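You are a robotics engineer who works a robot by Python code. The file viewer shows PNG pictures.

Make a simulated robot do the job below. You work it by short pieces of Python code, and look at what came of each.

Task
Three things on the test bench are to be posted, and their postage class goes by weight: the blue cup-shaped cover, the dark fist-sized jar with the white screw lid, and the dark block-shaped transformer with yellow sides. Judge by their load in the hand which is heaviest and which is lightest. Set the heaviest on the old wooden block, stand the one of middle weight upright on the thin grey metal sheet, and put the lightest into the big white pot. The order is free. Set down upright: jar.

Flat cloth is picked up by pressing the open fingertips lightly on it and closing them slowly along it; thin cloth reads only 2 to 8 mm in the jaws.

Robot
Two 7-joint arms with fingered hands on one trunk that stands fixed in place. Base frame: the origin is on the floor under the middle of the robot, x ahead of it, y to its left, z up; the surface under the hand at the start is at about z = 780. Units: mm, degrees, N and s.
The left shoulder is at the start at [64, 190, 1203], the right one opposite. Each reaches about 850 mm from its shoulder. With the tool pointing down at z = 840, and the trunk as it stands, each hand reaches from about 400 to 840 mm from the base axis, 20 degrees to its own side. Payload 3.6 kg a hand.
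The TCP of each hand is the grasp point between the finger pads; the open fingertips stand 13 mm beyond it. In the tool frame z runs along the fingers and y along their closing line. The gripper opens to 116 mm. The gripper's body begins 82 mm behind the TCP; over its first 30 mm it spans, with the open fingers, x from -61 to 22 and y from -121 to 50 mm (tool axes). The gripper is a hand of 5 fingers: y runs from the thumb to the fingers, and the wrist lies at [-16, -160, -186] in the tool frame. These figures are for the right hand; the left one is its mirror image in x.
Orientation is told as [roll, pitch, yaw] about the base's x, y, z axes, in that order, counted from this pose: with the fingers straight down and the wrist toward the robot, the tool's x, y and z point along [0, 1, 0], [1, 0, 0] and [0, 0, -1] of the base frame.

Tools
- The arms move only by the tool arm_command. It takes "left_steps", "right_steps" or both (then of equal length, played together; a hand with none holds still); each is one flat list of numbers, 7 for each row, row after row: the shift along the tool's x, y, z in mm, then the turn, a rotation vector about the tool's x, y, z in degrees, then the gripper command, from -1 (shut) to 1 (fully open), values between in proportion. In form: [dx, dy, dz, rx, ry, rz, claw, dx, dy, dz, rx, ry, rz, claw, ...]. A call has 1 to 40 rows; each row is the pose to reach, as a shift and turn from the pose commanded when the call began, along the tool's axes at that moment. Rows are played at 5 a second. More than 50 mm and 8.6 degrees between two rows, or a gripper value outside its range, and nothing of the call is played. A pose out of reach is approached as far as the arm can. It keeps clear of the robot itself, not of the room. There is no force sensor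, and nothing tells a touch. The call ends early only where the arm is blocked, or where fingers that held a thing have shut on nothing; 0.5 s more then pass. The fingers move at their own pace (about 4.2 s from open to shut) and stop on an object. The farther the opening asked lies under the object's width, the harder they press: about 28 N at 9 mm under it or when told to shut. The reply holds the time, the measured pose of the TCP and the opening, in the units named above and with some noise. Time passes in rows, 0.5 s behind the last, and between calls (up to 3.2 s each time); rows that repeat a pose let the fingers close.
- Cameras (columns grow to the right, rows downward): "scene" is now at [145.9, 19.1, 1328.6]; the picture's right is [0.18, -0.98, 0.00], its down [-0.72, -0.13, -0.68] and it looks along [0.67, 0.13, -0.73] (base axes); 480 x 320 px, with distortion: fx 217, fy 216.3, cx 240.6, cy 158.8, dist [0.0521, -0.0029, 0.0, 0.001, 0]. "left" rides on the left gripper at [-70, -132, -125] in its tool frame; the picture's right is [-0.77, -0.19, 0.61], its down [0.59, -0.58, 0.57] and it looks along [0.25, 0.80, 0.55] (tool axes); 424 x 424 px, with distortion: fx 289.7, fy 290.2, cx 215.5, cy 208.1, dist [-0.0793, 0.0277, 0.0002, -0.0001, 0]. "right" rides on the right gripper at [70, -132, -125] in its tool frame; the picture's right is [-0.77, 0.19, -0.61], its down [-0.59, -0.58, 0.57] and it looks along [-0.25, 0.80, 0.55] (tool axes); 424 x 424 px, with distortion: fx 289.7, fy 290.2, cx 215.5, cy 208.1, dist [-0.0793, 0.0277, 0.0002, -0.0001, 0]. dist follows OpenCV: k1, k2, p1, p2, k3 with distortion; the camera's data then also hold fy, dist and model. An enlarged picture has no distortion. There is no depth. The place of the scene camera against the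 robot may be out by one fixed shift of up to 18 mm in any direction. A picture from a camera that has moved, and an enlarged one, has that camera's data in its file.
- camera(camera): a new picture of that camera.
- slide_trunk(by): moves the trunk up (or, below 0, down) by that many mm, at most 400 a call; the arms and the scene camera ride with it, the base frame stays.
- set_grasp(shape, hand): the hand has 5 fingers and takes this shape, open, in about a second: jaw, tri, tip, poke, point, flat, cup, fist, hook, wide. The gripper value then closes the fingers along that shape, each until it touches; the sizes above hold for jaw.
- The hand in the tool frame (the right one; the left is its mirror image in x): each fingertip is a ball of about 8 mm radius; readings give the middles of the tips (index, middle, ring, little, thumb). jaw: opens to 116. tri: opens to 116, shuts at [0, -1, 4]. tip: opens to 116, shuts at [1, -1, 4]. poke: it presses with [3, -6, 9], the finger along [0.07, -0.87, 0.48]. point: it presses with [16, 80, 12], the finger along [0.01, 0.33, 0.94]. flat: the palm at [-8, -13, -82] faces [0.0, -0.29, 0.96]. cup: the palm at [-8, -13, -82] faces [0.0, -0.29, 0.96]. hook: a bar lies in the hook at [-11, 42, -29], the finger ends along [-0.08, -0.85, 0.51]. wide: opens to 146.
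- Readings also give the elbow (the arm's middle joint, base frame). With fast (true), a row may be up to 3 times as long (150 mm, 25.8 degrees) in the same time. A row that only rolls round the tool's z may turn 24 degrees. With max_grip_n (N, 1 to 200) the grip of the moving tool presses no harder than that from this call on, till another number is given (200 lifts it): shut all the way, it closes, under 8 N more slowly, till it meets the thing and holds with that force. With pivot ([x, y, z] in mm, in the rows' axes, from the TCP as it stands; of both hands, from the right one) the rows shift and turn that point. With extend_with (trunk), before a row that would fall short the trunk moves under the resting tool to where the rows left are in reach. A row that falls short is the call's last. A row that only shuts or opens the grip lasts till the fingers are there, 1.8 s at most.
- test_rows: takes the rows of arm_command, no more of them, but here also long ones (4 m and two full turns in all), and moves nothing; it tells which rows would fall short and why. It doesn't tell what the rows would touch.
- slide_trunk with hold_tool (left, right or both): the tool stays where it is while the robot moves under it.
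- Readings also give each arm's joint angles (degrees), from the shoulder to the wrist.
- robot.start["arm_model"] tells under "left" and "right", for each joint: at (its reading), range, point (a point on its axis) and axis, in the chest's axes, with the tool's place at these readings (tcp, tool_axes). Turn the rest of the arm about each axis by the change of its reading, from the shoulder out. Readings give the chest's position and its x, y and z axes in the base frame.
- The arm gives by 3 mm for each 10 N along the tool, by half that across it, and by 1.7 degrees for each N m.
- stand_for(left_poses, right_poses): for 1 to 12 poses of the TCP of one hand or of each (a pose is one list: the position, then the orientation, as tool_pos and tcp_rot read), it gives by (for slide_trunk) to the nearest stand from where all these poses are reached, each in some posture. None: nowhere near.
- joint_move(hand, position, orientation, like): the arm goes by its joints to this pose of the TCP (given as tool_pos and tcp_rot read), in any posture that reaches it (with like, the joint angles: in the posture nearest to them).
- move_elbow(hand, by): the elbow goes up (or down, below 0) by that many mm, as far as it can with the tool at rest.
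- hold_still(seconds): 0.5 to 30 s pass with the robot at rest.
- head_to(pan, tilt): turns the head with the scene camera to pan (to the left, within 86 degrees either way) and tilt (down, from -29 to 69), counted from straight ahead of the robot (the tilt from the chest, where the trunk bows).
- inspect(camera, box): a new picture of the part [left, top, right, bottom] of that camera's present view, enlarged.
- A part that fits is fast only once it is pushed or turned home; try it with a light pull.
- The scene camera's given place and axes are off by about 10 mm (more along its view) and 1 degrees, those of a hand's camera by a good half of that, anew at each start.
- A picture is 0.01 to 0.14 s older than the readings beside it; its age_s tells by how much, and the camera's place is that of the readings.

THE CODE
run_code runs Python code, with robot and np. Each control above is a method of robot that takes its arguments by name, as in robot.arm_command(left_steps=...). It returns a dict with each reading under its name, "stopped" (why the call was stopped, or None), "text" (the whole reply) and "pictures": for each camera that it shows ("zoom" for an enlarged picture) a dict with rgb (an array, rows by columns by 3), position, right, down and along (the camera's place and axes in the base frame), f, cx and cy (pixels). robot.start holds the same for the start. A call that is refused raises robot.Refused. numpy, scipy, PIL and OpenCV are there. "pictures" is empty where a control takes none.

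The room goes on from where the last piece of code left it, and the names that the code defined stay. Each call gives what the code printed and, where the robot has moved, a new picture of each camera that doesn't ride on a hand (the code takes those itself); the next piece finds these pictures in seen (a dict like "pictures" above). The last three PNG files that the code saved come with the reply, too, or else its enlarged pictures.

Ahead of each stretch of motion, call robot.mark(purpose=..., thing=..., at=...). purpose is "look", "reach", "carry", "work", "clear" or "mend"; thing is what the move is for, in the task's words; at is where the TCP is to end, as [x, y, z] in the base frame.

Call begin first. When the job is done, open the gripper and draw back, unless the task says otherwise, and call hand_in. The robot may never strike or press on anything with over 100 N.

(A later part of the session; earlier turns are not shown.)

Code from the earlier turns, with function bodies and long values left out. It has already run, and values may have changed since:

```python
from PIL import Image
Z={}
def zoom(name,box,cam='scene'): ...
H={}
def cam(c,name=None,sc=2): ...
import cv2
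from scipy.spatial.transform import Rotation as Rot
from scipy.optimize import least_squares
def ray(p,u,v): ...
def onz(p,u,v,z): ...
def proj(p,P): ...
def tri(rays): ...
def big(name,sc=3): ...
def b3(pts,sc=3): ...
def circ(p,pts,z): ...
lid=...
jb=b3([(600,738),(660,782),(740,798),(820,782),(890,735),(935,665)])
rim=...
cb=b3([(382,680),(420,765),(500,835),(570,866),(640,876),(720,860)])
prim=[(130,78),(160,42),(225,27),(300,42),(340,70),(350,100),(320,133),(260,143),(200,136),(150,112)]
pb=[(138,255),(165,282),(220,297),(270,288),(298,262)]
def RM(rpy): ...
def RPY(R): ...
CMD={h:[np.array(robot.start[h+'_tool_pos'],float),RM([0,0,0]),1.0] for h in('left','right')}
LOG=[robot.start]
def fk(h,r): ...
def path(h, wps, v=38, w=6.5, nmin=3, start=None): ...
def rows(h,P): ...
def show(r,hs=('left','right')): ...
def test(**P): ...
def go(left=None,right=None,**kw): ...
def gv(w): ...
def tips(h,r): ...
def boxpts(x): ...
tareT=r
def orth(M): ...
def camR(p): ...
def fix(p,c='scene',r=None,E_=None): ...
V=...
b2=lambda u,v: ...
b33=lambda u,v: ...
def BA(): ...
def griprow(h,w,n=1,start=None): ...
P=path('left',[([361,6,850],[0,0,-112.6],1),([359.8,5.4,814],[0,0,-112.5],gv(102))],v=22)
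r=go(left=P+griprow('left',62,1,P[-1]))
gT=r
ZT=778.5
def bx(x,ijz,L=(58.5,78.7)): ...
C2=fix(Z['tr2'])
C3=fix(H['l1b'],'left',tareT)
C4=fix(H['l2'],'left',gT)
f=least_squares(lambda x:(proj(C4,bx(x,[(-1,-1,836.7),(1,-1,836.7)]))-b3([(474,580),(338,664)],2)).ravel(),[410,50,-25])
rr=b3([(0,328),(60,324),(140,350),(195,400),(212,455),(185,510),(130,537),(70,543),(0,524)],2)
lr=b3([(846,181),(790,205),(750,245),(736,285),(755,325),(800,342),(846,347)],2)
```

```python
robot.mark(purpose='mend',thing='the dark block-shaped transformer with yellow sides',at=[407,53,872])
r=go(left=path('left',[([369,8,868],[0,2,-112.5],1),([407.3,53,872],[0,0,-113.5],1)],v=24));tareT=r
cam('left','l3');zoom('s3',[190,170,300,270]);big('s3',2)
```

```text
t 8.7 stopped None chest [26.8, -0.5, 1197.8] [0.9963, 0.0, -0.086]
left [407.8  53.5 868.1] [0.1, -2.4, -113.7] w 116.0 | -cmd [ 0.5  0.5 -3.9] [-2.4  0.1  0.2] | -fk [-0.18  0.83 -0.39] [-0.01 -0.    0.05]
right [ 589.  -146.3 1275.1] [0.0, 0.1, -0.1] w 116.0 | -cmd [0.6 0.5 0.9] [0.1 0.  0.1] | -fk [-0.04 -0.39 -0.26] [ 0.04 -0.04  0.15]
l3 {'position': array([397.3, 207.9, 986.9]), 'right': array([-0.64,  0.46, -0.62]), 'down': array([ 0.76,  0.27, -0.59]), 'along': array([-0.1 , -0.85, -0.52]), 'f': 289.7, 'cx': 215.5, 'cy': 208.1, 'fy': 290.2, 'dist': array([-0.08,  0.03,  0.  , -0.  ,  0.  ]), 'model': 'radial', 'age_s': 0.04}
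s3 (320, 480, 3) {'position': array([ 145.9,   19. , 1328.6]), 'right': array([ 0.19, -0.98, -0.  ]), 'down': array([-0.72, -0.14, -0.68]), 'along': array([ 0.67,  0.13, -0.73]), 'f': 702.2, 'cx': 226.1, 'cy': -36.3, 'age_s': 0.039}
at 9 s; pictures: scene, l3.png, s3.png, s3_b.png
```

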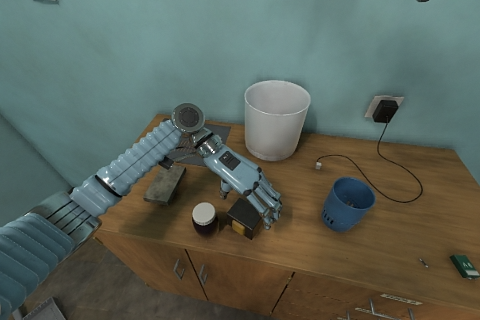

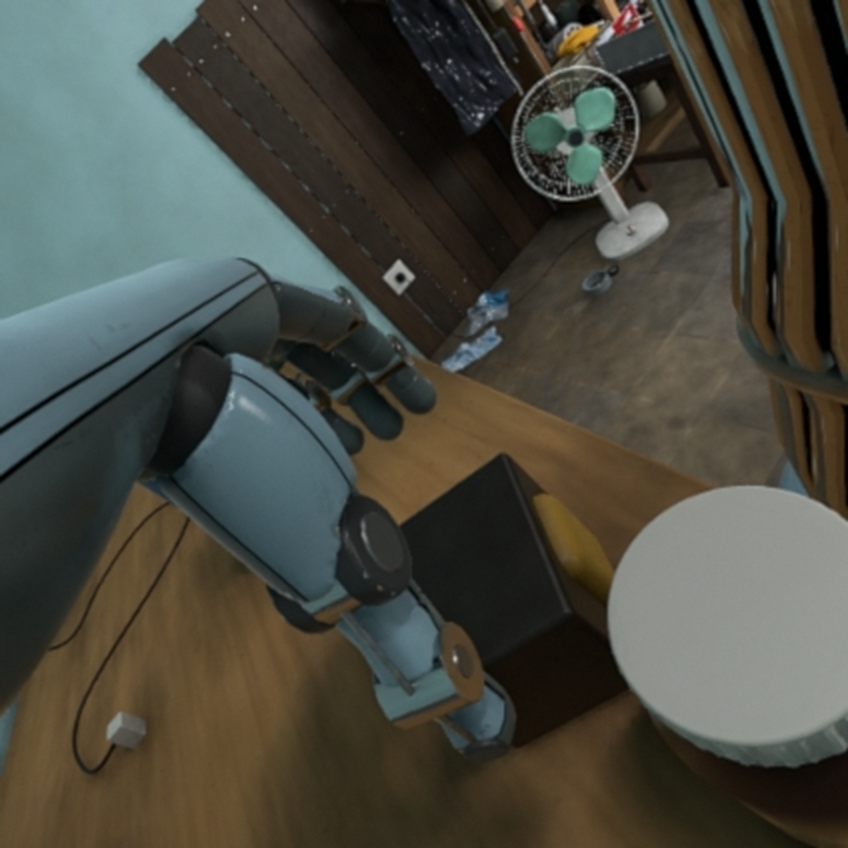

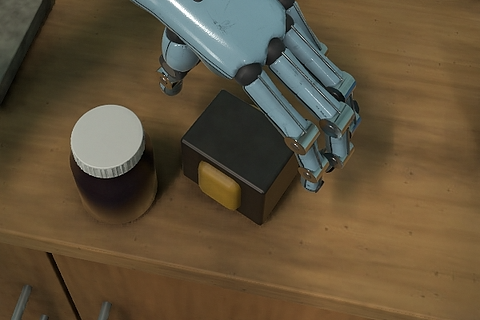

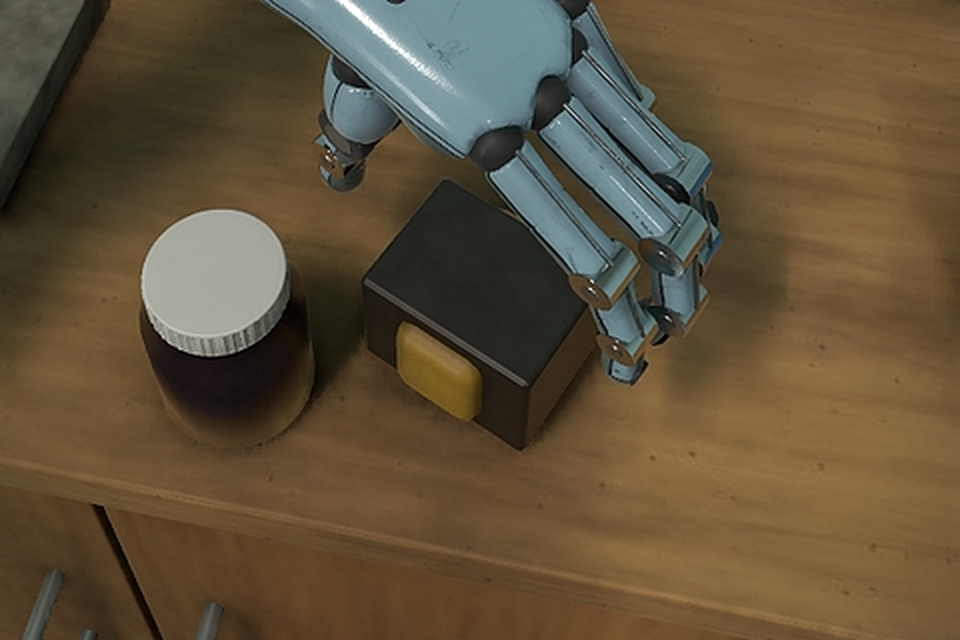

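```python
CMD['left']=[np.array(r['left_tool_pos']),RM(r['left_tcp_rot']),1.0]
C5=fix(Z['s3'])
f=least_squares(lambda x:(proj(C5,bx(x,[(-1,1,836.7),(-1,-1,836.7),(-1,-1,ZT),(1,1,836.7)]))-b3([(361,278),(529,389),(523,451),(444,178)],2)).ravel(),[410,50,-25]);print(f.x,f.fun)
C6=fix(H['l3'],'left',r)
f2=least_squares(lambda x:(proj(C6,bx(x,[(-1,-1,836.7),(-1,1,836.7),(1,1,ZT)]))-b3([(503,450),(571,612),(516,749)],2)).ravel(),[410,50,-25]);print(f2.x,f2.fun)
jl=b3([(750,486),(680,501),(628,552),(608,615),(620,672),(660,718),(750,745),(820,733),(820,503)],2)
print([(z,circ(C6,jl,z)) for z in(864,868,872)])
def changed(name,box):
    p=robot.inspect(camera='scene',box=box)['pictures']['zoom']
    g=lambda a:cv2.GaussianBlur(a.astype(np.float32)/a.mean(),(0,0),2)
    return float((np.abs(g(p['rgb'])-g(Z[name]['rgb'])).max(2)>.3).mean())
c=changed('s3',[190,170,300,270]);print('changed',c)
if c<.004 and np.linalg.norm(f.x[:2]-[410.5,51.5])<3:
    robot.mark(purpose='reach',thing='the dark block-shaped transformer with yellow sides',at=[407,53,814])
    P=path('left',[([407.3,53,814],[0,0,-113.5],gv(106))],v=20)
    r=go(left=P+griprow('left',62,1,P[-1]));gT=r
    print(r['left_fingertips'])
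    cam('left','l4');zoom('s4',[190,170,300,270]);big('s4',2)
```

```text
[410.69  51.46 -23.47] [-0.36  0.87  0.01 -0.51 -0.09  0.61  0.46 -1.08]
[411.5   51.73 -23.75] [ 0.28  0.97 -0.02 -0.19  0.04 -0.43]
[(864, (array([377.39, 149.07,  27.83]), np.float64(0.49))), (868, (array([378.13, 151.04,  26.92]), np.float64(0.47))), (872, (array([378.87, 153.01,  26.01]), np.float64(0.45)))]
changed 0.0
t 11.6 stopped None chest [26.8, 0.0, 1197.8] [0.9963, 0.0007, -0.0859]
left [407.3  55.  812.7] [0.1, -0.6, -113.6] w 86.7 | -cmd [ 0.   2.  -1.3] [-0.6  0.1  0.1] | -fk [-0.42  0.45 -1.18] [-0.15  0.08  0.11]
right [ 589.8 -143.4 1274.8] [0.0, 0.1, -0.1] w 116.0 | -cmd [1.4 3.4 0.6] [0.1 0.  0.1] | -fk [-0.08  1.75  0.86] [-0.1   0.05  0.11]
[[-9.1, 51.1, 4.2], [10.5, 50.7, 4.4], [28.3, 50.8, -0.6], [42.8, 42.1, -15.5], [-1.1, -51.5, 4.2]]
l4 {'position': array([396. , 204.5, 937.2]), 'right': array([-0.63,  0.47, -0.61]), 'down': array([ 0.77,  0.29, -0.57]), 'along': array([-0.09, -0.83, -0.55]), 'f': 289.7, 'cx': 215.5, 'cy': 208.1, 'fy': 290.2, 'dist': array([-0.08,  0.03,  0.  , -0.  ,  0.  ]), 'model': 'radial', 'age_s': 0.023}
s4 (320, 480, 3) {'position': array([ 145.8,   19.6, 1328.6]), 'right': array([ 0.19, -0.98,  0.  ]), 'down': array([-0.72, -0.14, -0.68]), 'along': array([ 0.67,  0.13, -0.73]), 'f': 702.2, 'cx': 226.1, 'cy': -36.3, 'age_s': 0.055}
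at 12 s; pictures: scene, l4.png, s4.png, s4_b.png
```

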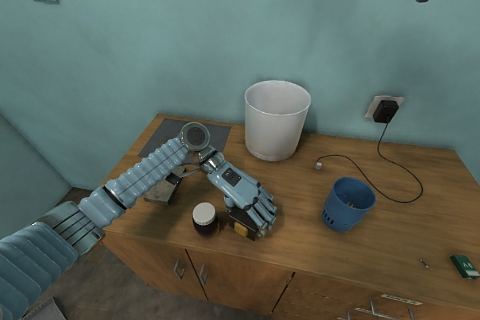

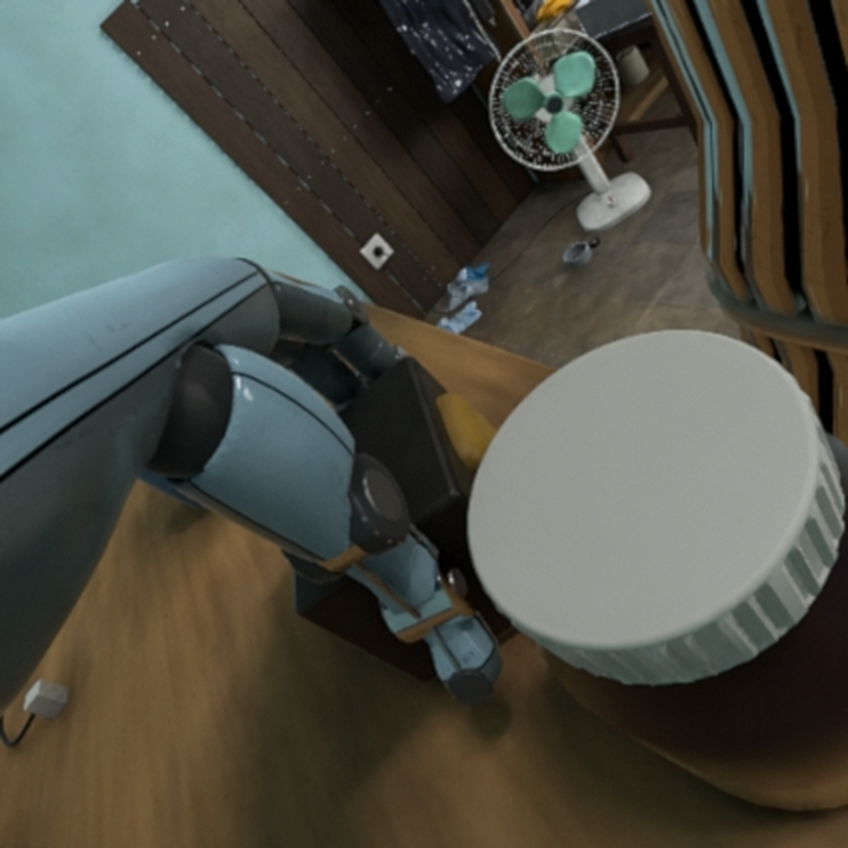

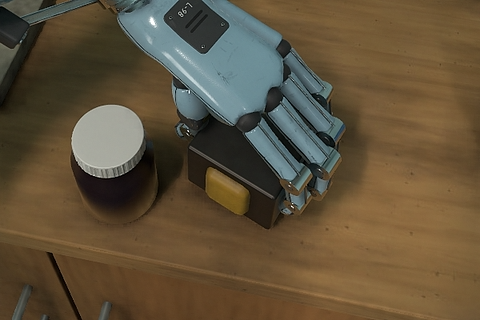

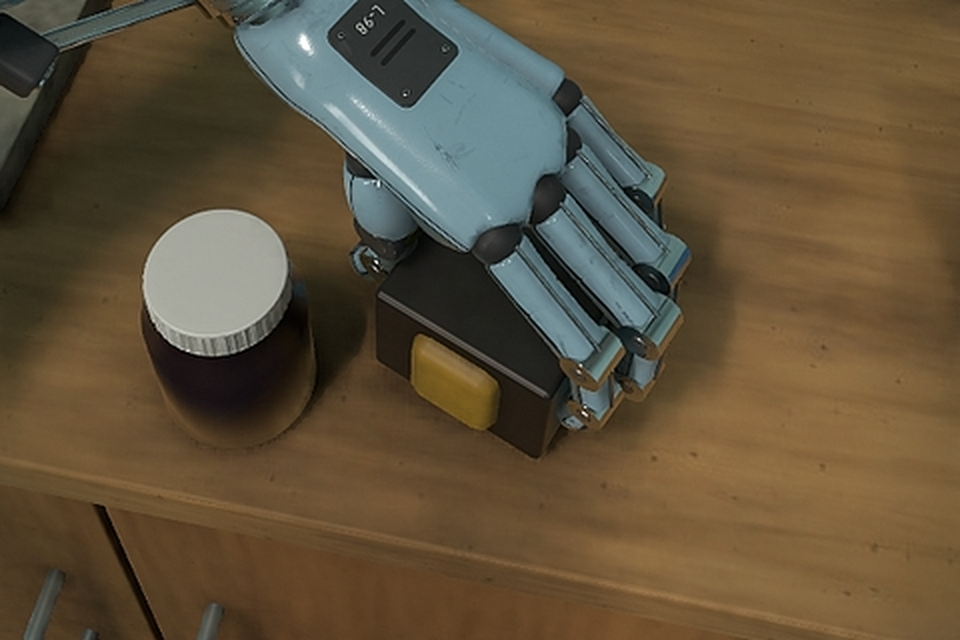

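```python
zoom('lth2',[130,200,290,360],'left');big('lth2',2)
zoom('s4b',[220,195,280,245]);big('s4b',2)
cam('right','r4')
def shift(a,b,box):
    l,t,rr,bb=box
    A=cv2.cvtColor(a,cv2.COLOR_RGB2GRAY).astype(np.float32);B=cv2.cvtColor(b,cv2.COLOR_RGB2GRAY).astype(np.float32)
    T=A[t:bb,l:rr];m=cv2.matchTemplate(B,T,cv2.TM_CCOEFF_NORMED);_,_,_,loc=cv2.minMaxLoc(m)
    W=np.array([[1,0,loc[0]],[0,1,loc[1]]],np.float32)
    cc,W=cv2.findTransformECC(T,B,W,cv2.MOTION_TRANSLATION,(3,100,1e-6),None,3)
    return np.array([W[0,2]-l,W[1,2]-t,cc])
for b in[(10,150,120,290),(50,320,150,400),(185,275,215,320)]:print(shift(H['r0']['rgb'],H['r4']['rgb'],b))
for q in LOG:print(q['clock'],q['right_tool_pos'],q['right_joint angles'],q['chest position'])
big('lth2',2);big('s4b',2)
```

```text
lth2 (424, 424, 3) {'position': array([396. , 204.5, 937.2]), 'right': array([-0.63,  0.47, -0.61]), 'down': array([ 0.77,  0.29, -0.57]), 'along': array([-0.09, -0.83, -0.55]), 'f': 748.4, 'cx': 226.6, 'cy': 21.5, 'age_s': 0.023}
s4b (320, 480, 3) {'position': array([ 145.8,   19.6, 1328.6]), 'right': array([ 0.19, -0.98,  0.  ]), 'down': array([-0.72, -0.14, -0.68]), 'along': array([ 0.67,  0.13, -0.73]), 'f': 1400.9, 'cx': 179.5, 'cy': -233.5, 'age_s': 0.055}
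r4 {'position': array([ 458.6,  -73.7, 1400.5]), 'right': array([ 0.19, -0.77,  0.61]), 'down': array([-0.58, -0.59, -0.56]), 'along': array([ 0.79, -0.25, -0.56]), 'f': 289.7, 'cx': 215.5, 'cy': 208.1, 'fy': 290.2, 'dist': array([-0.08,  0.03,  0.  , -0.  ,  0.  ]), 'model': 'radial', 'age_s': 0.044}
[0.51 0.41 1.  ]
[0.54 0.37 0.99]
[0.39 0.18 1.  ]
0.0 [588.4, -146.8, 1274.2] [98.0, 63.6, -46.3, 98.2, -110.8, 93.6, -127.9] [26.0, 0.0, 1197.7]
4.4 [588.5, -146.8, 1274.1] [98.1, 63.6, -46.3, 98.2, -110.8, 93.6, -127.9] [26.0, -0.2, 1197.7]
5.2 [588.5, -146.7, 1274.1] [98.0, 63.6, -46.3, 98.2, -110.8, 93.6, -127.9] [26.0, -0.2, 1197.7]
6.7 [590.0, -147.2, 1274.5] [98.1, 63.6, -46.3, 98.1, -110.7, 93.7, -128.0] [26.8, -1.3, 1196.9]
8.7 [589.0, -146.3, 1275.1] [98.1, 63.6, -46.3, 98.2, -110.7, 93.6, -127.9] [26.8, -0.5, 1197.8]
11.6 [589.8, -143.4, 1274.8] [98.0, 63.5, -46.4, 98.1, -110.8, 93.6, -127.9] [26.8, 0.0, 1197.8]
at 12 s; pictures: r4.png, lth2_b.png, s4b_b.png
```

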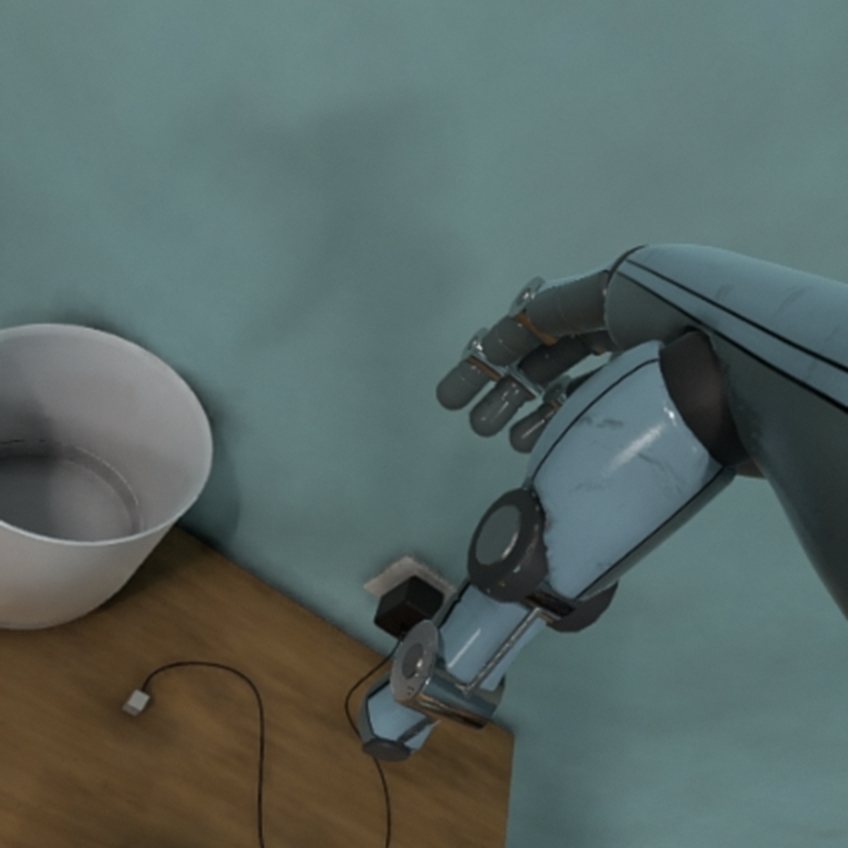

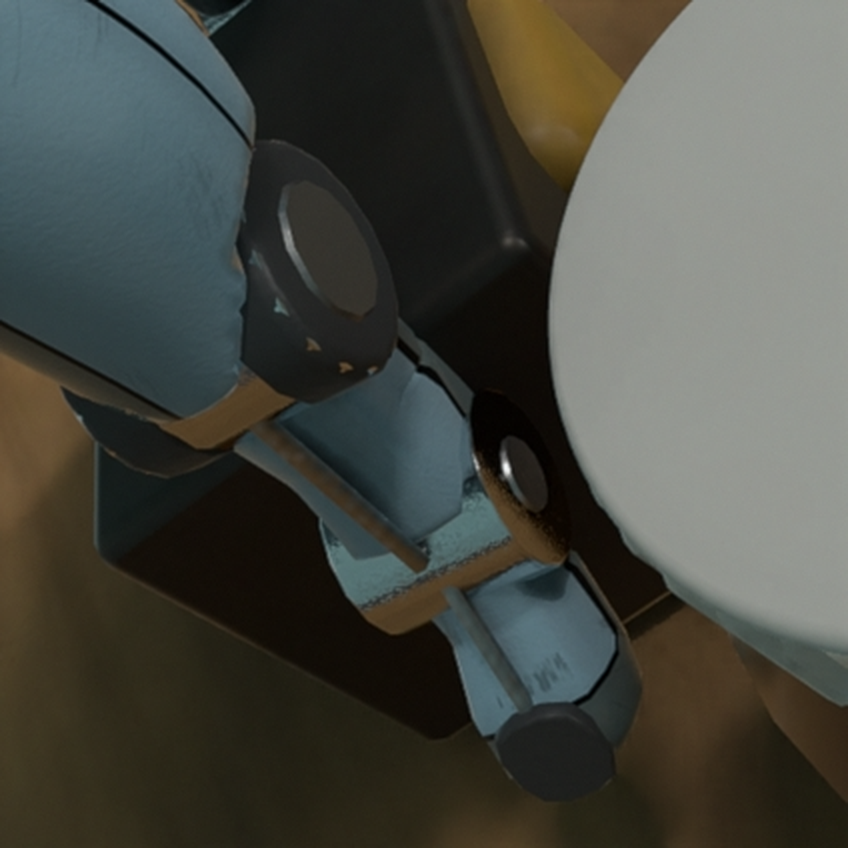

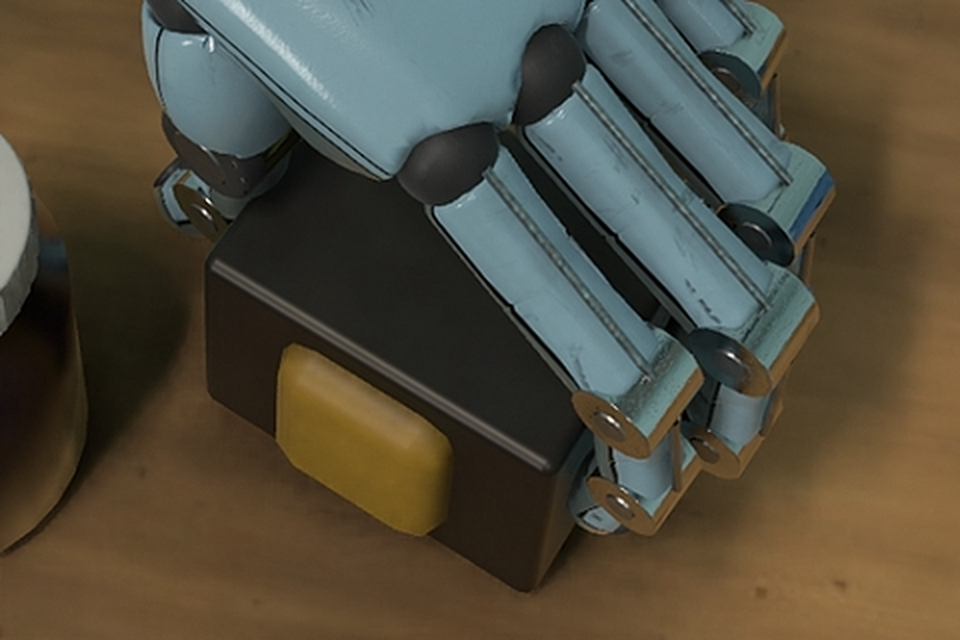

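```python
robot.mark(purpose='carry',thing='the dark block-shaped transformer with yellow sides',at=[408,54,868])
r=go(left=path('left',[(tareT['left_tool_pos'],tareT['left_tcp_rot'],gv(62))],v=12));wT=r
print(r['left_fingertips'])
print('fk diff',fk('left',wT)[0]-fk('left',tareT)[0])
cam('left','l5');zoom('s5',[190,170,300,270]);big('s5',2)
```

```text
t 13.3 stopped None chest [27.3, -0.4, 1197.8] [0.9963, 0.0002, -0.0864]
left [407.8  55.3 867.5] [-0.2, -2.2, -114.0] w 85.2 | -cmd [ 0.   1.8 -0.6] [ 0.2  -0.31  0.3 ] | -fk [0.43 0.25 0.68] [-0.02 -0.04  0.01]
right [ 588.6 -145.2 1273.2] [0.0, 0.1, -0.1] w 116.0 | -cmd [ 0.2  1.6 -1. ] [0.1 0.  0.1] | -fk [-0.87  1.27 -1.23] [-0.03  0.02  0.12]
[[-9.7, 49.3, 5.3], [10.0, 49.9, 5.0], [28.1, 50.1, -0.2], [42.8, 42.1, -15.5], [-0.5, -51.1, 4.1]]
fk diff [-0.61  2.38 -1.67]
l5 {'position': array([398.6, 209.3, 986.4]), 'right': array([-0.64,  0.46, -0.62]), 'down': array([ 0.76,  0.27, -0.59]), 'along': array([-0.11, -0.85, -0.52]), 'f': 289.7, 'cx': 215.5, 'cy': 208.1, 'fy': 290.2, 'dist': array([-0.08,  0.03,  0.  , -0.  ,  0.  ]), 'model': 'radial', 'age_s': 0.037}
s5 (320, 480, 3) {'position': array([ 146.4,   19.1, 1328.5]), 'right': array([ 0.19, -0.98, -0.  ]), 'down': array([-0.72, -0.14, -0.68]), 'along': array([ 0.67,  0.13, -0.73]), 'f': 702.2, 'cx': 226.1, 'cy': -36.3, 'age_s': 0.036}
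at 13 s; pictures: scene, l5.png, s5.png, s5_b.png
```

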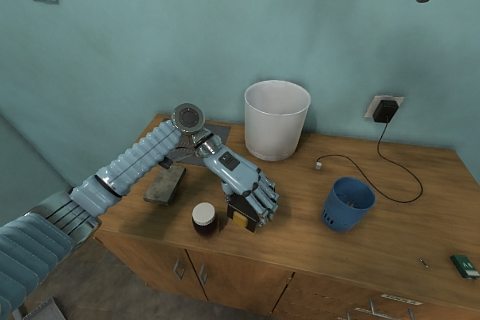

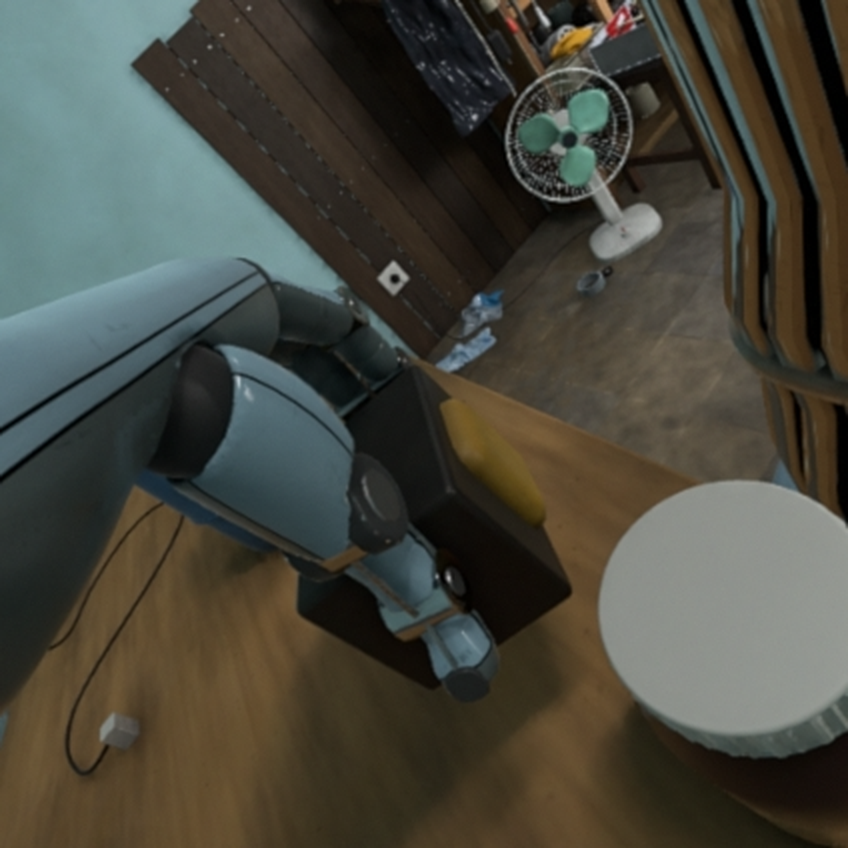

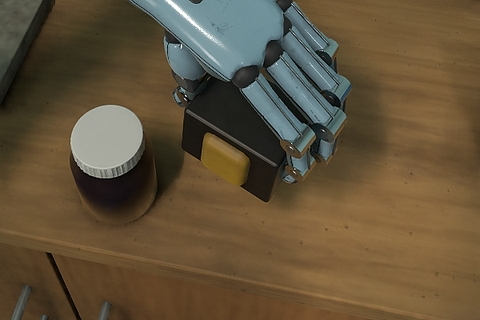

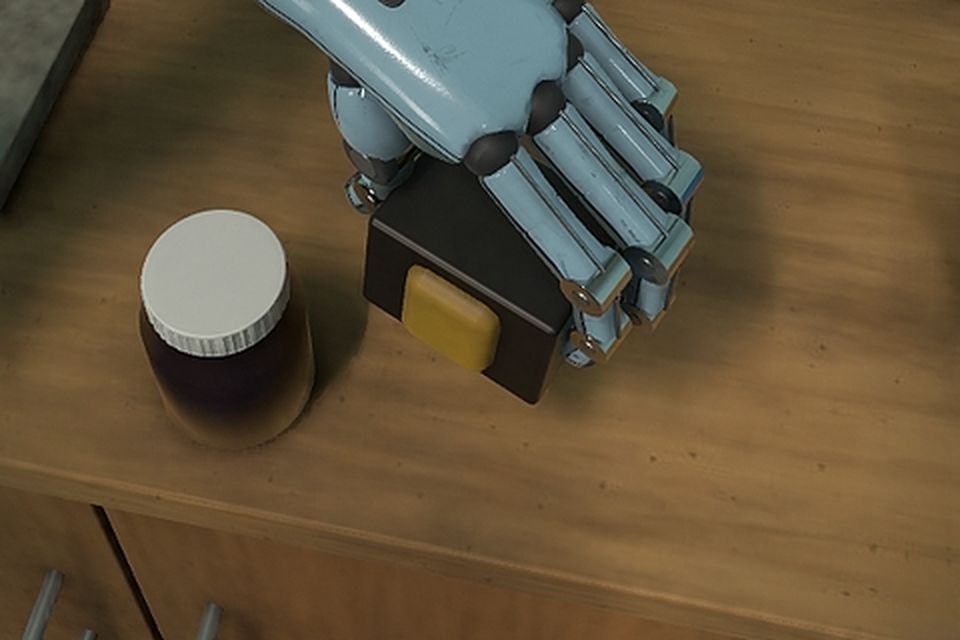

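```python
def gray(a):
    g=cv2.cvtColor(a,cv2.COLOR_RGB2GRAY).astype(np.float32);return g
def track(a,b,pts,hw=9,srch=14):
    A=gray(a);B=gray(b);out=[]
    for u,v in pts:
        u=int(round(u));v=int(round(v))
        T=A[v-hw:v+hw+1,u-hw:u+hw+1];l=max(0,u-hw-srch);t=max(0,v-hw-srch);Bs=B[t:v+hw+srch+1,l:u+hw+srch+1]
        try:
            m=cv2.matchTemplate(Bs,T,cv2.TM_CCOEFF_NORMED);loc=cv2.minMaxLoc(m)[3]
            W=np.array([[1,0,loc[0]],[0,1,loc[1]]],np.float32)
            cc,W=cv2.findTransformECC(T,Bs,W,cv2.MOTION_TRANSLATION,(3,100,1e-6),None,3)
            out.append([u,v,W[0,2]+l+hw-u,W[1,2]+t+hw-v,cc])
        except Exception as e: out.append([u,v,np.nan,np.nan,0])
    return np.array(out)
from scipy.ndimage import map_coordinates,gaussian_filter
def edgepts(img,C,c,rad,z,angs,span=6):
    G=gaussian_filter(gray(img),.8);out=[]
    for a in np.radians(angs):
        P=lambda rr,aa:proj(C,[c[0]+rr*np.cos(aa),c[1]+rr*np.sin(aa),z])[0]
        p=P(rad,a);t=P(rad,a+.01)-p;n=np.array([t[1],-t[0]]);n/=np.linalg.norm(n)
        s=np.arange(-span,span+.01,.1);q=p+s[:,None]*n
        if q.min()<1 or q[:,0].max()>G.shape[1]-2 or q[:,1].max()>G.shape[0]-2: out.append([np.nan]*3);continue
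        d=np.abs(np.gradient(map_coordinates(G,[q[:,1],q[:,0]],order=3),s));i=d.argmax();out.append([*q[i],d[i]])
    return np.array(out)
Ca=fix(H['l3'],'left',tareT);Cb=fix(H['l5'],'left',wT)
far=b3([(399,277),(575,136),(597,105),(541,130),(572,40),(597,280),(487,305),(470,352),(605,245),(655,215),(145,65),(652,97),(470,125),(722,180),(205,12)],2)
Tf=track(H['l3']['rgb'],H['l5']['rgb'],far,8);print(Tf)
Tn=track(H['l3']['rgb'],H['l5']['rgb'],b3([(126,730),(90,765)],2),12);print(Tn)
Ts=track(Z['s3']['rgb'],Z['s5']['rgb'],[(222,26),(240,70),(272,45),(108,110),(80,155),(338,228),(30,40)],11);print(Ts)
angs=np.arange(0,360,6)
for n,C in(('l3',Ca),('l5',Cb)):
    e=edgepts(H[n]['rgb'],C,(378.1,151),26.9,868,angs);ok=e[:,2]>15;print(ok.sum(),circ(C,e[ok,:2],868))
```

```text
[[199.   138.    -2.76   0.52   0.99]
 [287.    68.    -3.14   0.78   0.98]
 [298.    52.    -3.53   0.99   0.93]
 [270.    65.    -2.81   0.82   0.91]
 [286.    20.    -3.21   1.07   0.98]
 [298.   140.    -2.92   0.29   0.9 ]
 [243.   152.    -2.83   0.34   0.99]
 [235.   176.    -2.72   0.41   0.99]
 [302.   122.    -2.99   0.71   1.  ]
 [327.   107.    -3.33   0.64   1.  ]
 [ 72.    32.    -3.27   0.22   1.  ]
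 [326.    48.    -3.32   0.82   0.97]
 [235.    62.    -3.03   0.7    0.98]
 [361.    90.    -3.94   0.83   0.97]
 [102.     6.      nan    nan   0.  ]]
[[ 63.   365.    -3.62   0.64   0.99]
 [ 45.   382.    -3.61   0.9    0.99]]
[[222.    26.    -2.04   1.86   0.99]
 [240.    70.    -2.25   2.11   0.99]
 [272.    45.    -2.18   2.72   0.99]
 [108.   110.     0.11   0.19   1.  ]
 [ 80.   155.    -0.09   0.18   1.  ]
 [338.   228.     0.31   0.22   0.95]
 [ 30.    40.     0.1   -0.14   1.  ]]
45 (array([378.07, 150.78,  26.93]), np.float64(1.79))
45 (array([378.47, 150.09,  27.13]), np.float64(1.42))
at 13 s; pictures: none, as the robot has not moved
```

```python
def moved(C,tcp,x):
    dR=Rot.from_rotvec(np.radians(x[3:])).as_matrix();q=dict(C)
    q['position']=tcp+x[:3]+dR@(C['position']-tcp)
    for k in('right','down','along'):q[k]=dR@C[k]
    return q
def edgetrack(a,b,C,c,rad,z,angs,span=9,thr=12):
    # profile shift along the normal of a horizontal circle
    A=gaussian_filter(gray(a),.8);B=gaussian_filter(gray(b),.8);out=[]
    e=edgepts(a,C,c,rad,z,angs,3)
    for ang,q in zip(np.radians(angs),e):
        if not q[2]>thr:continue
        P=lambda aa:proj(C,[c[0]+rad*np.cos(aa),c[1]+rad*np.sin(aa),z])[0]
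        t=P(ang+.01)-P(ang);n=np.array([t[1],-t[0]]);n/=np.linalg.norm(n)
        s=np.arange(-4,4.1,.5);pr=lambda G,d:map_coordinates(G,(q[:2]+(s+d)[:,None]*n).T[::-1],order=1,mode='nearest')
        if (q[:2]<span+4).any() or q[0]>A.shape[1]-span-4 or q[1]>A.shape[0]-span-4:continue
        p0=pr(A,0);ds=np.arange(-span,span,.04);cc=[np.corrcoef(p0,pr(B,d))[0,1] for d in ds];i=np.nanargmax(cc)
        if cc[i]>.98:out.append((onz(C,*q[:2],z),n,q[:2]@n+ds[i]))
    return out
def fitmove(Ca,tcp,pts,edges,Cs=None,spts=()):
    tcp=np.array(tcp,float)
    def res(x):
        C=moved(Ca,tcp,x);o=[]
        for X,uv,s in pts:o+=list((proj(C,X)[0]-uv)/s)
        for X,n,d in edges:o.append((proj(C,X)[0]@n-d)/.15)
        dR=Rot.from_rotvec(np.radians(x[3:])).as_matrix()
        for X,uv,s in spts:o+=list((proj(Cs,tcp+x[:3]+dR@(X-tcp))[0]-uv)/s)
        return np.array(o)
    f=least_squares(res,np.zeros(6),loss='soft_l1');sd=np.sqrt(np.diag(np.linalg.inv(f.jac.T@f.jac)))
    print('move',f.x,'sd',sd,'rms',np.sqrt((f.fun**2).mean()).round(2),len(pts),len(edges),len(spts));return f.x
def weighT(ln,sn):
    Tf=track(H['l3']['rgb'],H[ln]['rgb'],far,8);Tn=track(H['l3']['rgb'],H[ln]['rgb'],b3([(126,730),(90,765)],2),12)
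    zs=[300,400,450,400,500,20,10,10,30,30,1100,50,400,20,1100]
    pts=[]
    for t,z in zip(Tf,zs):
        if t[4]>.95:
            o,d=ray(Ca,*t[:2]);X=onz(Ca,*t[:2],z) if z<480 else o+d*2600
            pts.append((X,t[:2]+t[2:4],.12))
    for t in Tn:pts.append((onz(Ca,*t[:2],785),t[:2]+t[2:4],.12))
    ed=edgetrack(H['l3']['rgb'],H[ln]['rgb'],Ca,(378.1,151),26.9,868,np.arange(0,360,6))
    Ts=track(Z['s3']['rgb'],Z[sn]['rgb'],[(222,26),(240,70),(108,110),(80,155),(338,228)],11);bg=Ts[2:,2:4].mean(0)
    sp=[(onz(C5,*t[:2],z),t[:2]+t[2:4]-bg,.2) for t,z in zip(Ts[:2],(970,945))]
    fitmove(Ca,tareT['left_tool_pos'],pts,ed);return fitmove(Ca,tareT['left_tool_pos'],pts,ed,C5,sp)
xT=weighT('l5','s5')
```

```text
move [-0.76  2.13 -1.24  0.32  0.14 -0.43] sd [0.03 0.06 0.09 0.01 0.02 0.01] rms 6.29 13 43 0
move [-0.77  2.06 -1.35  0.32  0.14 -0.44] sd [0.03 0.06 0.09 0.01 0.02 0.01] rms 6.11 13 43 2
at 13 s; pictures: none, as the robot has not moved
```

```python
def intool(h,r,X): return (np.array(X)-r[h+'_tool_pos'])@RM(r[h+'_tcp_rot'])
Cl=fix(Z['lth2'],'left',gT);Cs=fix(Z['s4b'])
for n,a,b in(('IP',(524,472),(203,213)),('MCP',(328,247),(185,152))):
    X,e=tri([ray(Cl,*b2(*a)),ray(Cs,*b2(*b))]);print(n,intool('left',gT,X),e)
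r6=LOG[3];Cl=fix(H['l2'],'left',r6);Cs=fix(Z['tr2'])
for n,a,b in(('IP',(457,640),(608,440)),('MCP',(378,527),(685,425))):
    X,e=tri([ray(Cl,*b2(*a)),ray(Cs,*b33(*b))]);print(n,intool('left',r6,X),e)
r2=LOG[2];Cl=fix(Z['ltips'],'left',r2);Cs=fix(Z['stips'])
for n,a,b in(('DIP',(514,212),(430,473)),('PIP',(316,25),(402,378))):
    X,e=tri([ray(Cl,*b2(*a)),ray(Cs,*b2(*b))]);print(n,intool('left',r2,X),e)
# transformer in the hand
def fitbox(obs,x0):
    L=np.array([58.5,78.7,58.2])/2
    def res(x):
        R=Rot.from_euler('xyz',x[3:],degrees=True).as_matrix()
        return np.concatenate([proj(C,x[:3]+R@(L*s))[0]-uv for C,s,uv in obs])
    f=least_squares(res,x0);print('box',f.x,np.abs(f.fun).max());return f.x
Cb=fix(H['l5'],'left',wT);Cs=fix(Z['s5'])
xb=fitbox([(Cb,(-1,-1,1),b2(415,362)),(Cb,(-1,1,1),b2(452,493)),(Cb,(-1,1,-1),b2(573,593)),(Cb,(1,1,1),b2(296,613)),(Cb,(1,1,-1),b2(433,690)),
 (Cs,(-1,1,1),b2(369,219)),(Cs,(-1,-1,1),b2(556,335)),(Cs,(-1,-1,-1),b2(536,406)),(Cs,(-1,1,-1),b2(363,297))],[408,50,860,0,0,-23])
Rb=Rot.from_euler('xyz',xb[3:],degrees=True).as_matrix()
print(intool('left',wT,xb[:3]),RM(wT['left_tcp_rot']).T@Rb)
zoom('rpot',[0,150,130,320],'right');big('rpot',2)
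```

```text
IP [-12.14 -41.25 -10.94] [np.float64(0.1), np.float64(0.1)]
MCP [-18.36 -38.49 -46.92] [np.float64(0.7), np.float64(0.7)]
IP [-11.05 -59.52 -15.6 ] [np.float64(1.0), np.float64(1.0)]
MCP [-17.36 -47.77 -48.03] [np.float64(1.5), np.float64(1.5)]
DIP [-17.87  66.97 -17.35] [np.float64(0.1), np.float64(0.1)]
PIP [-19.59  56.74 -48.51] [np.float64(0.5), np.float64(0.5)]
box [408.29  46.97 859.42   3.89   2.34 -22.09] 2.349489097478056
[3.86 7.09 8.35] [[ 1.   -0.03  0.04]
 [-0.03 -0.99  0.1 ]
 [ 0.04 -0.11 -0.99]]
rpot (424, 424, 3) {'position': array([ 457.4,  -75.6, 1399.2]), 'right': array([ 0.19, -0.77,  0.61]), 'down': array([-0.58, -0.59, -0.56]), 'along': array([ 0.79, -0.25, -0.56]), 'f': 692.9, 'cx': 549.7, 'cy': 144.4, 'age_s': 0.024}
at 13 s; pictures: rpot.png, rpot_b.png
```

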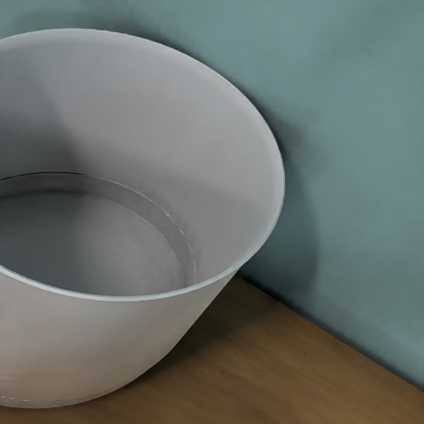

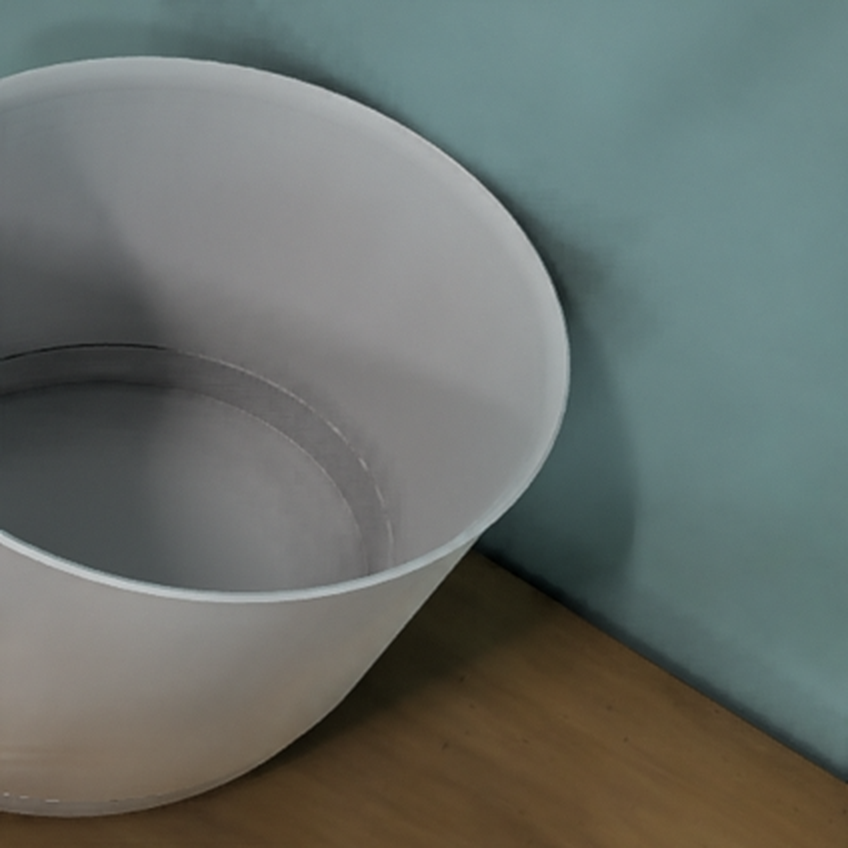

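```python
Cr=fix(Z['rpot'],'right',wT)
fl=b3([(0,394),(110,381),(220,396),(300,445),(350,510),(368,570)],2)
print([(z,circ(Cr,fl,z)) for z in(780,790,800)])
pr2=b3([(0,78),(70,61),(150,56),(280,74),(400,122),(500,203),(555,290),(570,370),(555,445),(490,525),(380,583),(250,603),(120,590),(0,545)],2)
print([(z,circ(Cr,pr2,z)) for z in(975,980,985)])
print('cover changed',changed('cup',[312,168,382,238]))
robot.mark(purpose='reach',thing='the blue cup-shaped cover',at=[471,-189,898])
r=go(right=path('right',[([474,-188,1000],[0,0,28],1),([470,-188,946],[0,0,30],1)]));tareC=r;cmdC=[a for a in CMD['right']]
cam('left','l6');zoom('s6',[190,170,300,270])
cam('right','r6');zoom('c6',[300,150,440,290]);big('c6',2)
xT2=weighT('l6','s6')
```

```text
[(780, (array([750.39,  19.77,  90.21]), np.float64(1.29))), (790, (array([745.62,  18.2 ,  88.73]), np.float64(1.27))), (800, (array([740.84,  16.64,  87.26]), np.float64(1.25)))]
[(975, (array([750.06,  19.37, 102.13]), np.float64(0.74))), (980, (array([746.56,  18.23, 100.91]), np.float64(0.73))), (985, (array([743.06,  17.08,  99.68]), np.float64(0.72)))]
cover changed 0.0
t 16.8 stopped None chest [27.3, -0.6, 1197.8] [0.9963, 0.0, -0.0864]
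left [407.9  55.3 867.2] [-0.2, -2.2, -114.0] w 85.2 | -cmd [ 0.1  1.8 -0.9] [ 0.2  -0.31  0.3 ] | -fk [0.33 0.23 0.68] [-0.02  0.04  0.07]
right [ 471.9 -185.1  945.8] [0.1, 0.0, 29.8] w 116.0 | -cmd [ 1.9  2.9 -0.2] [-0.   0.1  0.2] | -fk [ 0.    0.85 -0.71] [ 0.02  0.13 -0.  ]
l6 {'position': array([398.7, 209.2, 986.2]), 'right': array([-0.64,  0.46, -0.62]), 'down': array([ 0.76,  0.27, -0.59]), 'along': array([-0.11, -0.85, -0.52]), 'f': 289.7, 'cx': 215.5, 'cy': 208.1, 'fy': 290.2, 'dist': array([-0.08,  0.03,  0.  , -0.  ,  0.  ]), 'model': 'radial', 'age_s': 0.033}
s6 (320, 480, 3) {'position': array([ 146.4,   18.9, 1328.5]), 'right': array([ 0.19, -0.98, -0.  ]), 'down': array([-0.72, -0.13, -0.68]), 'along': array([ 0.67,  0.13, -0.73]), 'f': 702.2, 'cx': 226.1, 'cy': -36.3, 'age_s': 0.032}
r6 {'position': array([ 322.9, -189.6, 1071.2]), 'right': array([ 0.54, -0.57,  0.61]), 'down': array([-0.21, -0.8 , -0.57]), 'along': array([ 0.81,  0.18, -0.55]), 'f': 289.7, 'cx': 215.5, 'cy': 208.1, 'fy': 290.2, 'dist': array([-0.08,  0.03,  0.  , -0.  ,  0.  ]), 'model': 'radial', 'age_s': 0.053}
c6 (320, 480, 3) {'position': array([ 146.4,   18.9, 1328.5]), 'right': array([ 0.19, -0.98, -0.  ]), 'down': array([-0.72, -0.13, -0.68]), 'along': array([ 0.67,  0.13, -0.73]), 'f': 504.6, 'cx': -50.3, 'cy': 20.4, 'age_s': 0.032}
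move [-0.6   2.21 -1.46  0.37  0.18 -0.41] sd [0.03 0.06 0.09 0.01 0.02 0.01] rms 6.32 13 43 0
move [-0.62  2.13 -1.58  0.37  0.18 -0.41] sd [0.03 0.06 0.09 0.01 0.02 0.01] rms 6.14 13 43 2
at 17 s; pictures: scene, r6.png, c6.png, c6_b.png
```

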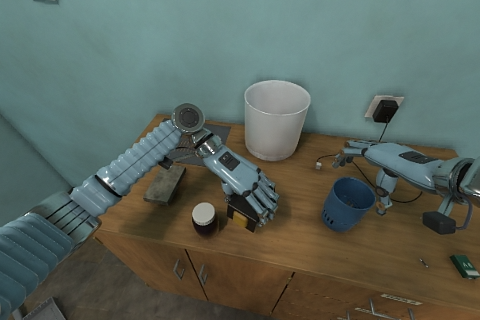

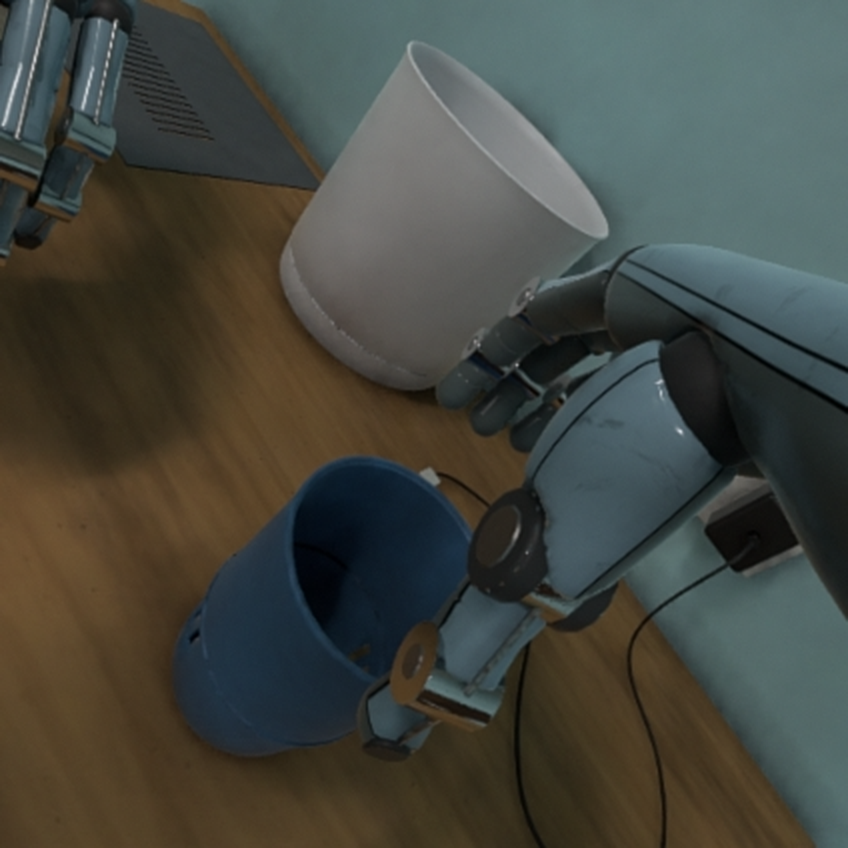

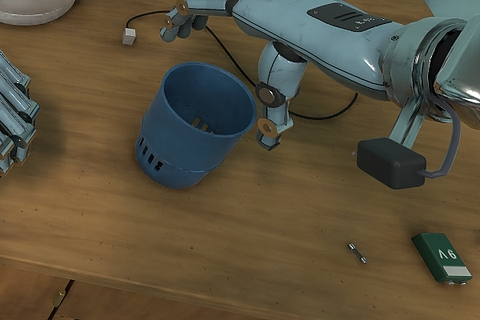

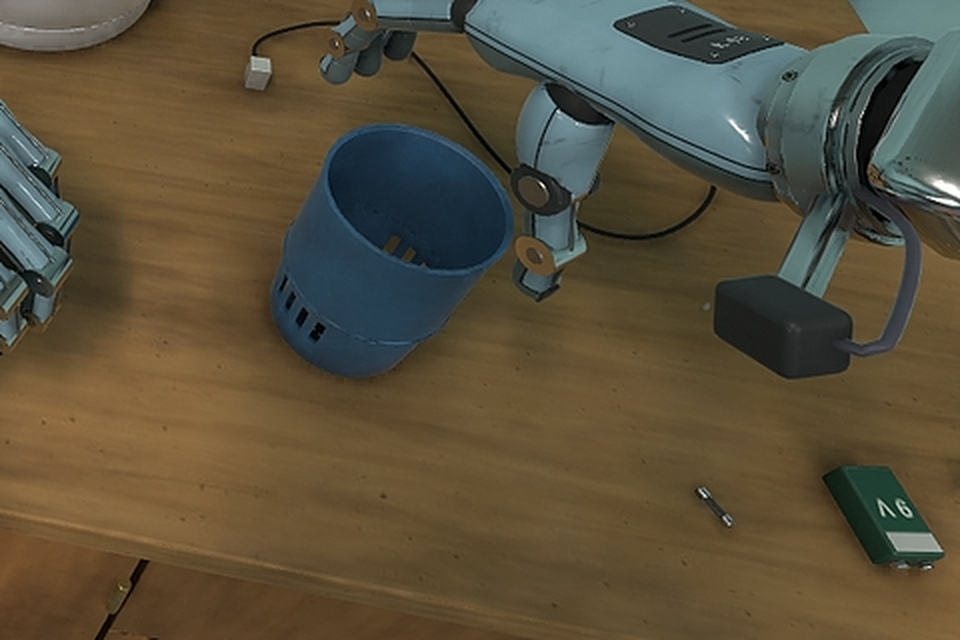

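```python
REFB={'batt':[412,244,480,290],'sock':[352,88,420,134],'slots':[150,120,218,166],'brush':[10,232,78,288],'potb':[238,128,306,174]}
REF={}
def refs(tag):
    REF[tag]={k:robot.inspect(camera='scene',box=b)['pictures']['zoom'] for k,b in REFB.items()}
def refshift(a,b,keys=None):
    for k in keys or REFB: print(k,shift(REF[a][k]['rgb'],REF[b][k]['rgb'],(60,40,420,280)))
refs('T')
Cr=fix(H['r6'],'right',tareC)
rr6=b3([(470,532),(440,493),(400,465),(360,455),(322,467),(297,497),(289,540),(296,590),(318,635),(345,666),(372,683)],2)
rb6=b3([(175,690),(190,725),(220,749),(260,756)],2)
print([(z,circ(Cr,rr6,z)) for z in(905,912,918)],circ(Cr,rb6,ZT+8))
zoom('rz6a',[130,10,310,190],'right');zoom('rz6b',[0,220,180,400],'right');zoom('rz6c',[250,230,424,404],'right')
zoom('hz6',[366,138,446,218]);
print('cover changed',shift(Z['cup']['rgb'],robot.inspect(camera='scene',box=[312,168,382,238])['pictures']['zoom']['rgb'],(115,120,300,300)))
```

```text
[(905, (array([ 480.47, -188.96,   46.59]), np.float64(0.96))), (912, (array([ 473.61, -189.02,   44.55]), np.float64(0.92))), (918, (array([ 467.73, -189.07,   42.8 ]), np.float64(0.89)))] (array([ 474.83, -189.7 ,   39.32]), np.float64(0.17))
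rz6a (424, 424, 3) {'position': array([ 322.9, -189.6, 1071.2]), 'right': array([ 0.54, -0.57,  0.61]), 'down': array([-0.21, -0.8 , -0.57]), 'along': array([ 0.81,  0.18, -0.55]), 'f': 654.6, 'cx': 201.1, 'cy': 464.9, 'age_s': 0.053}
rz6b (424, 424, 3) {'position': array([ 322.9, -189.6, 1071.2]), 'right': array([ 0.54, -0.57,  0.61]), 'down': array([-0.21, -0.8 , -0.57]), 'along': array([ 0.81,  0.18, -0.55]), 'f': 639.5, 'cx': 502.4, 'cy': -24.5, 'age_s': 0.053}
rz6c (424, 424, 3) {'position': array([ 322.9, -189.6, 1071.2]), 'right': array([ 0.54, -0.57,  0.61]), 'down': array([-0.21, -0.8 , -0.57]), 'along': array([ 0.81,  0.18, -0.55]), 'f': 661.4, 'cx': -79.0, 'cy': -48.8, 'age_s': 0.053}
hz6 (320, 480, 3) {'position': array([ 146.4,   18.9, 1328.5]), 'right': array([ 0.19, -0.98, -0.  ]), 'down': array([-0.72, -0.13, -0.68]), 'along': array([ 0.67,  0.13, -0.73]), 'f': 883.5, 'cx': -410.4, 'cy': 83.2, 'age_s': 0.032}
cover changed [0.18 0.38 0.96]
at 17 s; pictures: rz6b.png, rz6c.png, hz6.png
```

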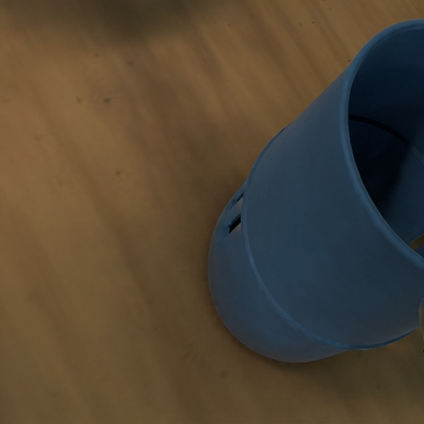

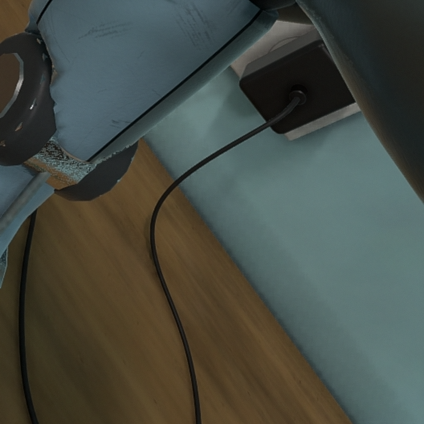

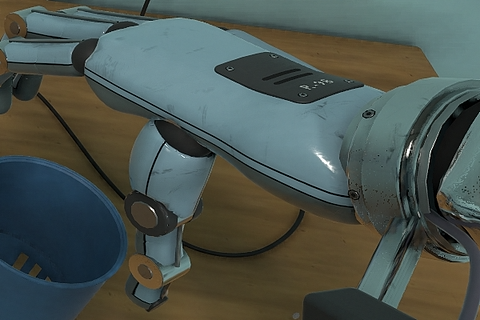

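```python
P=path('right',[([469.8,-190,897],[0,0,30],gv(110))],v=20)
r=go(right=P+griprow('right',76,1,P[-1]));gC=r
print(r['right_fingertips'])
cam('right','r7');zoom('c7',[300,150,440,290]);big('c7',2)
```

```text
t 19.4 stopped None chest [27.0, -0.5, 1197.8] [0.9963, -0.0001, -0.0862]
left [407.8  55.3 867.2] [-0.2, -2.2, -114.0] w 84.7 | -cmd [ 0.   1.8 -0.9] [ 0.2  -0.31  0.3 ] | -fk [0.92 0.32 1.04] [-0.04  0.09 -0.  ]
right [ 469.2 -188.4  898.9] [0.1, -0.1, 29.8] w 95.0 | -cmd [-0.6  1.6  1.9] [-0.1  0.1  0.2] | -fk [0.   0.15 0.18] [-0.02  0.12 -0.09]
[[8.9, 53.5, 5.2], [-10.5, 54.7, 4.6], [-28.0, 51.2, -0.5], [-44.0, 50.6, -17.6], [-0.1, -53.7, 4.4]]
r7 {'position': array([ 319.5, -191.9, 1022.7]), 'right': array([ 0.54, -0.58,  0.61]), 'down': array([-0.21, -0.8 , -0.57]), 'along': array([ 0.81,  0.18, -0.55]), 'f': 289.7, 'cx': 215.5, 'cy': 208.1, 'fy': 290.2, 'dist': array([-0.08,  0.03,  0.  , -0.  ,  0.  ]), 'model': 'radial', 'age_s': 0.05}
c7 (320, 480, 3) {'position': array([ 146.2,   18.9, 1328.6]), 'right': array([ 0.19, -0.98, -0.  ]), 'down': array([-0.72, -0.13, -0.68]), 'along': array([ 0.67,  0.13, -0.73]), 'f': 504.6, 'cx': -50.3, 'cy': 20.4, 'age_s': 0.028}
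at 19 s; pictures: scene, r7.png, c7.png, c7_b.png
```

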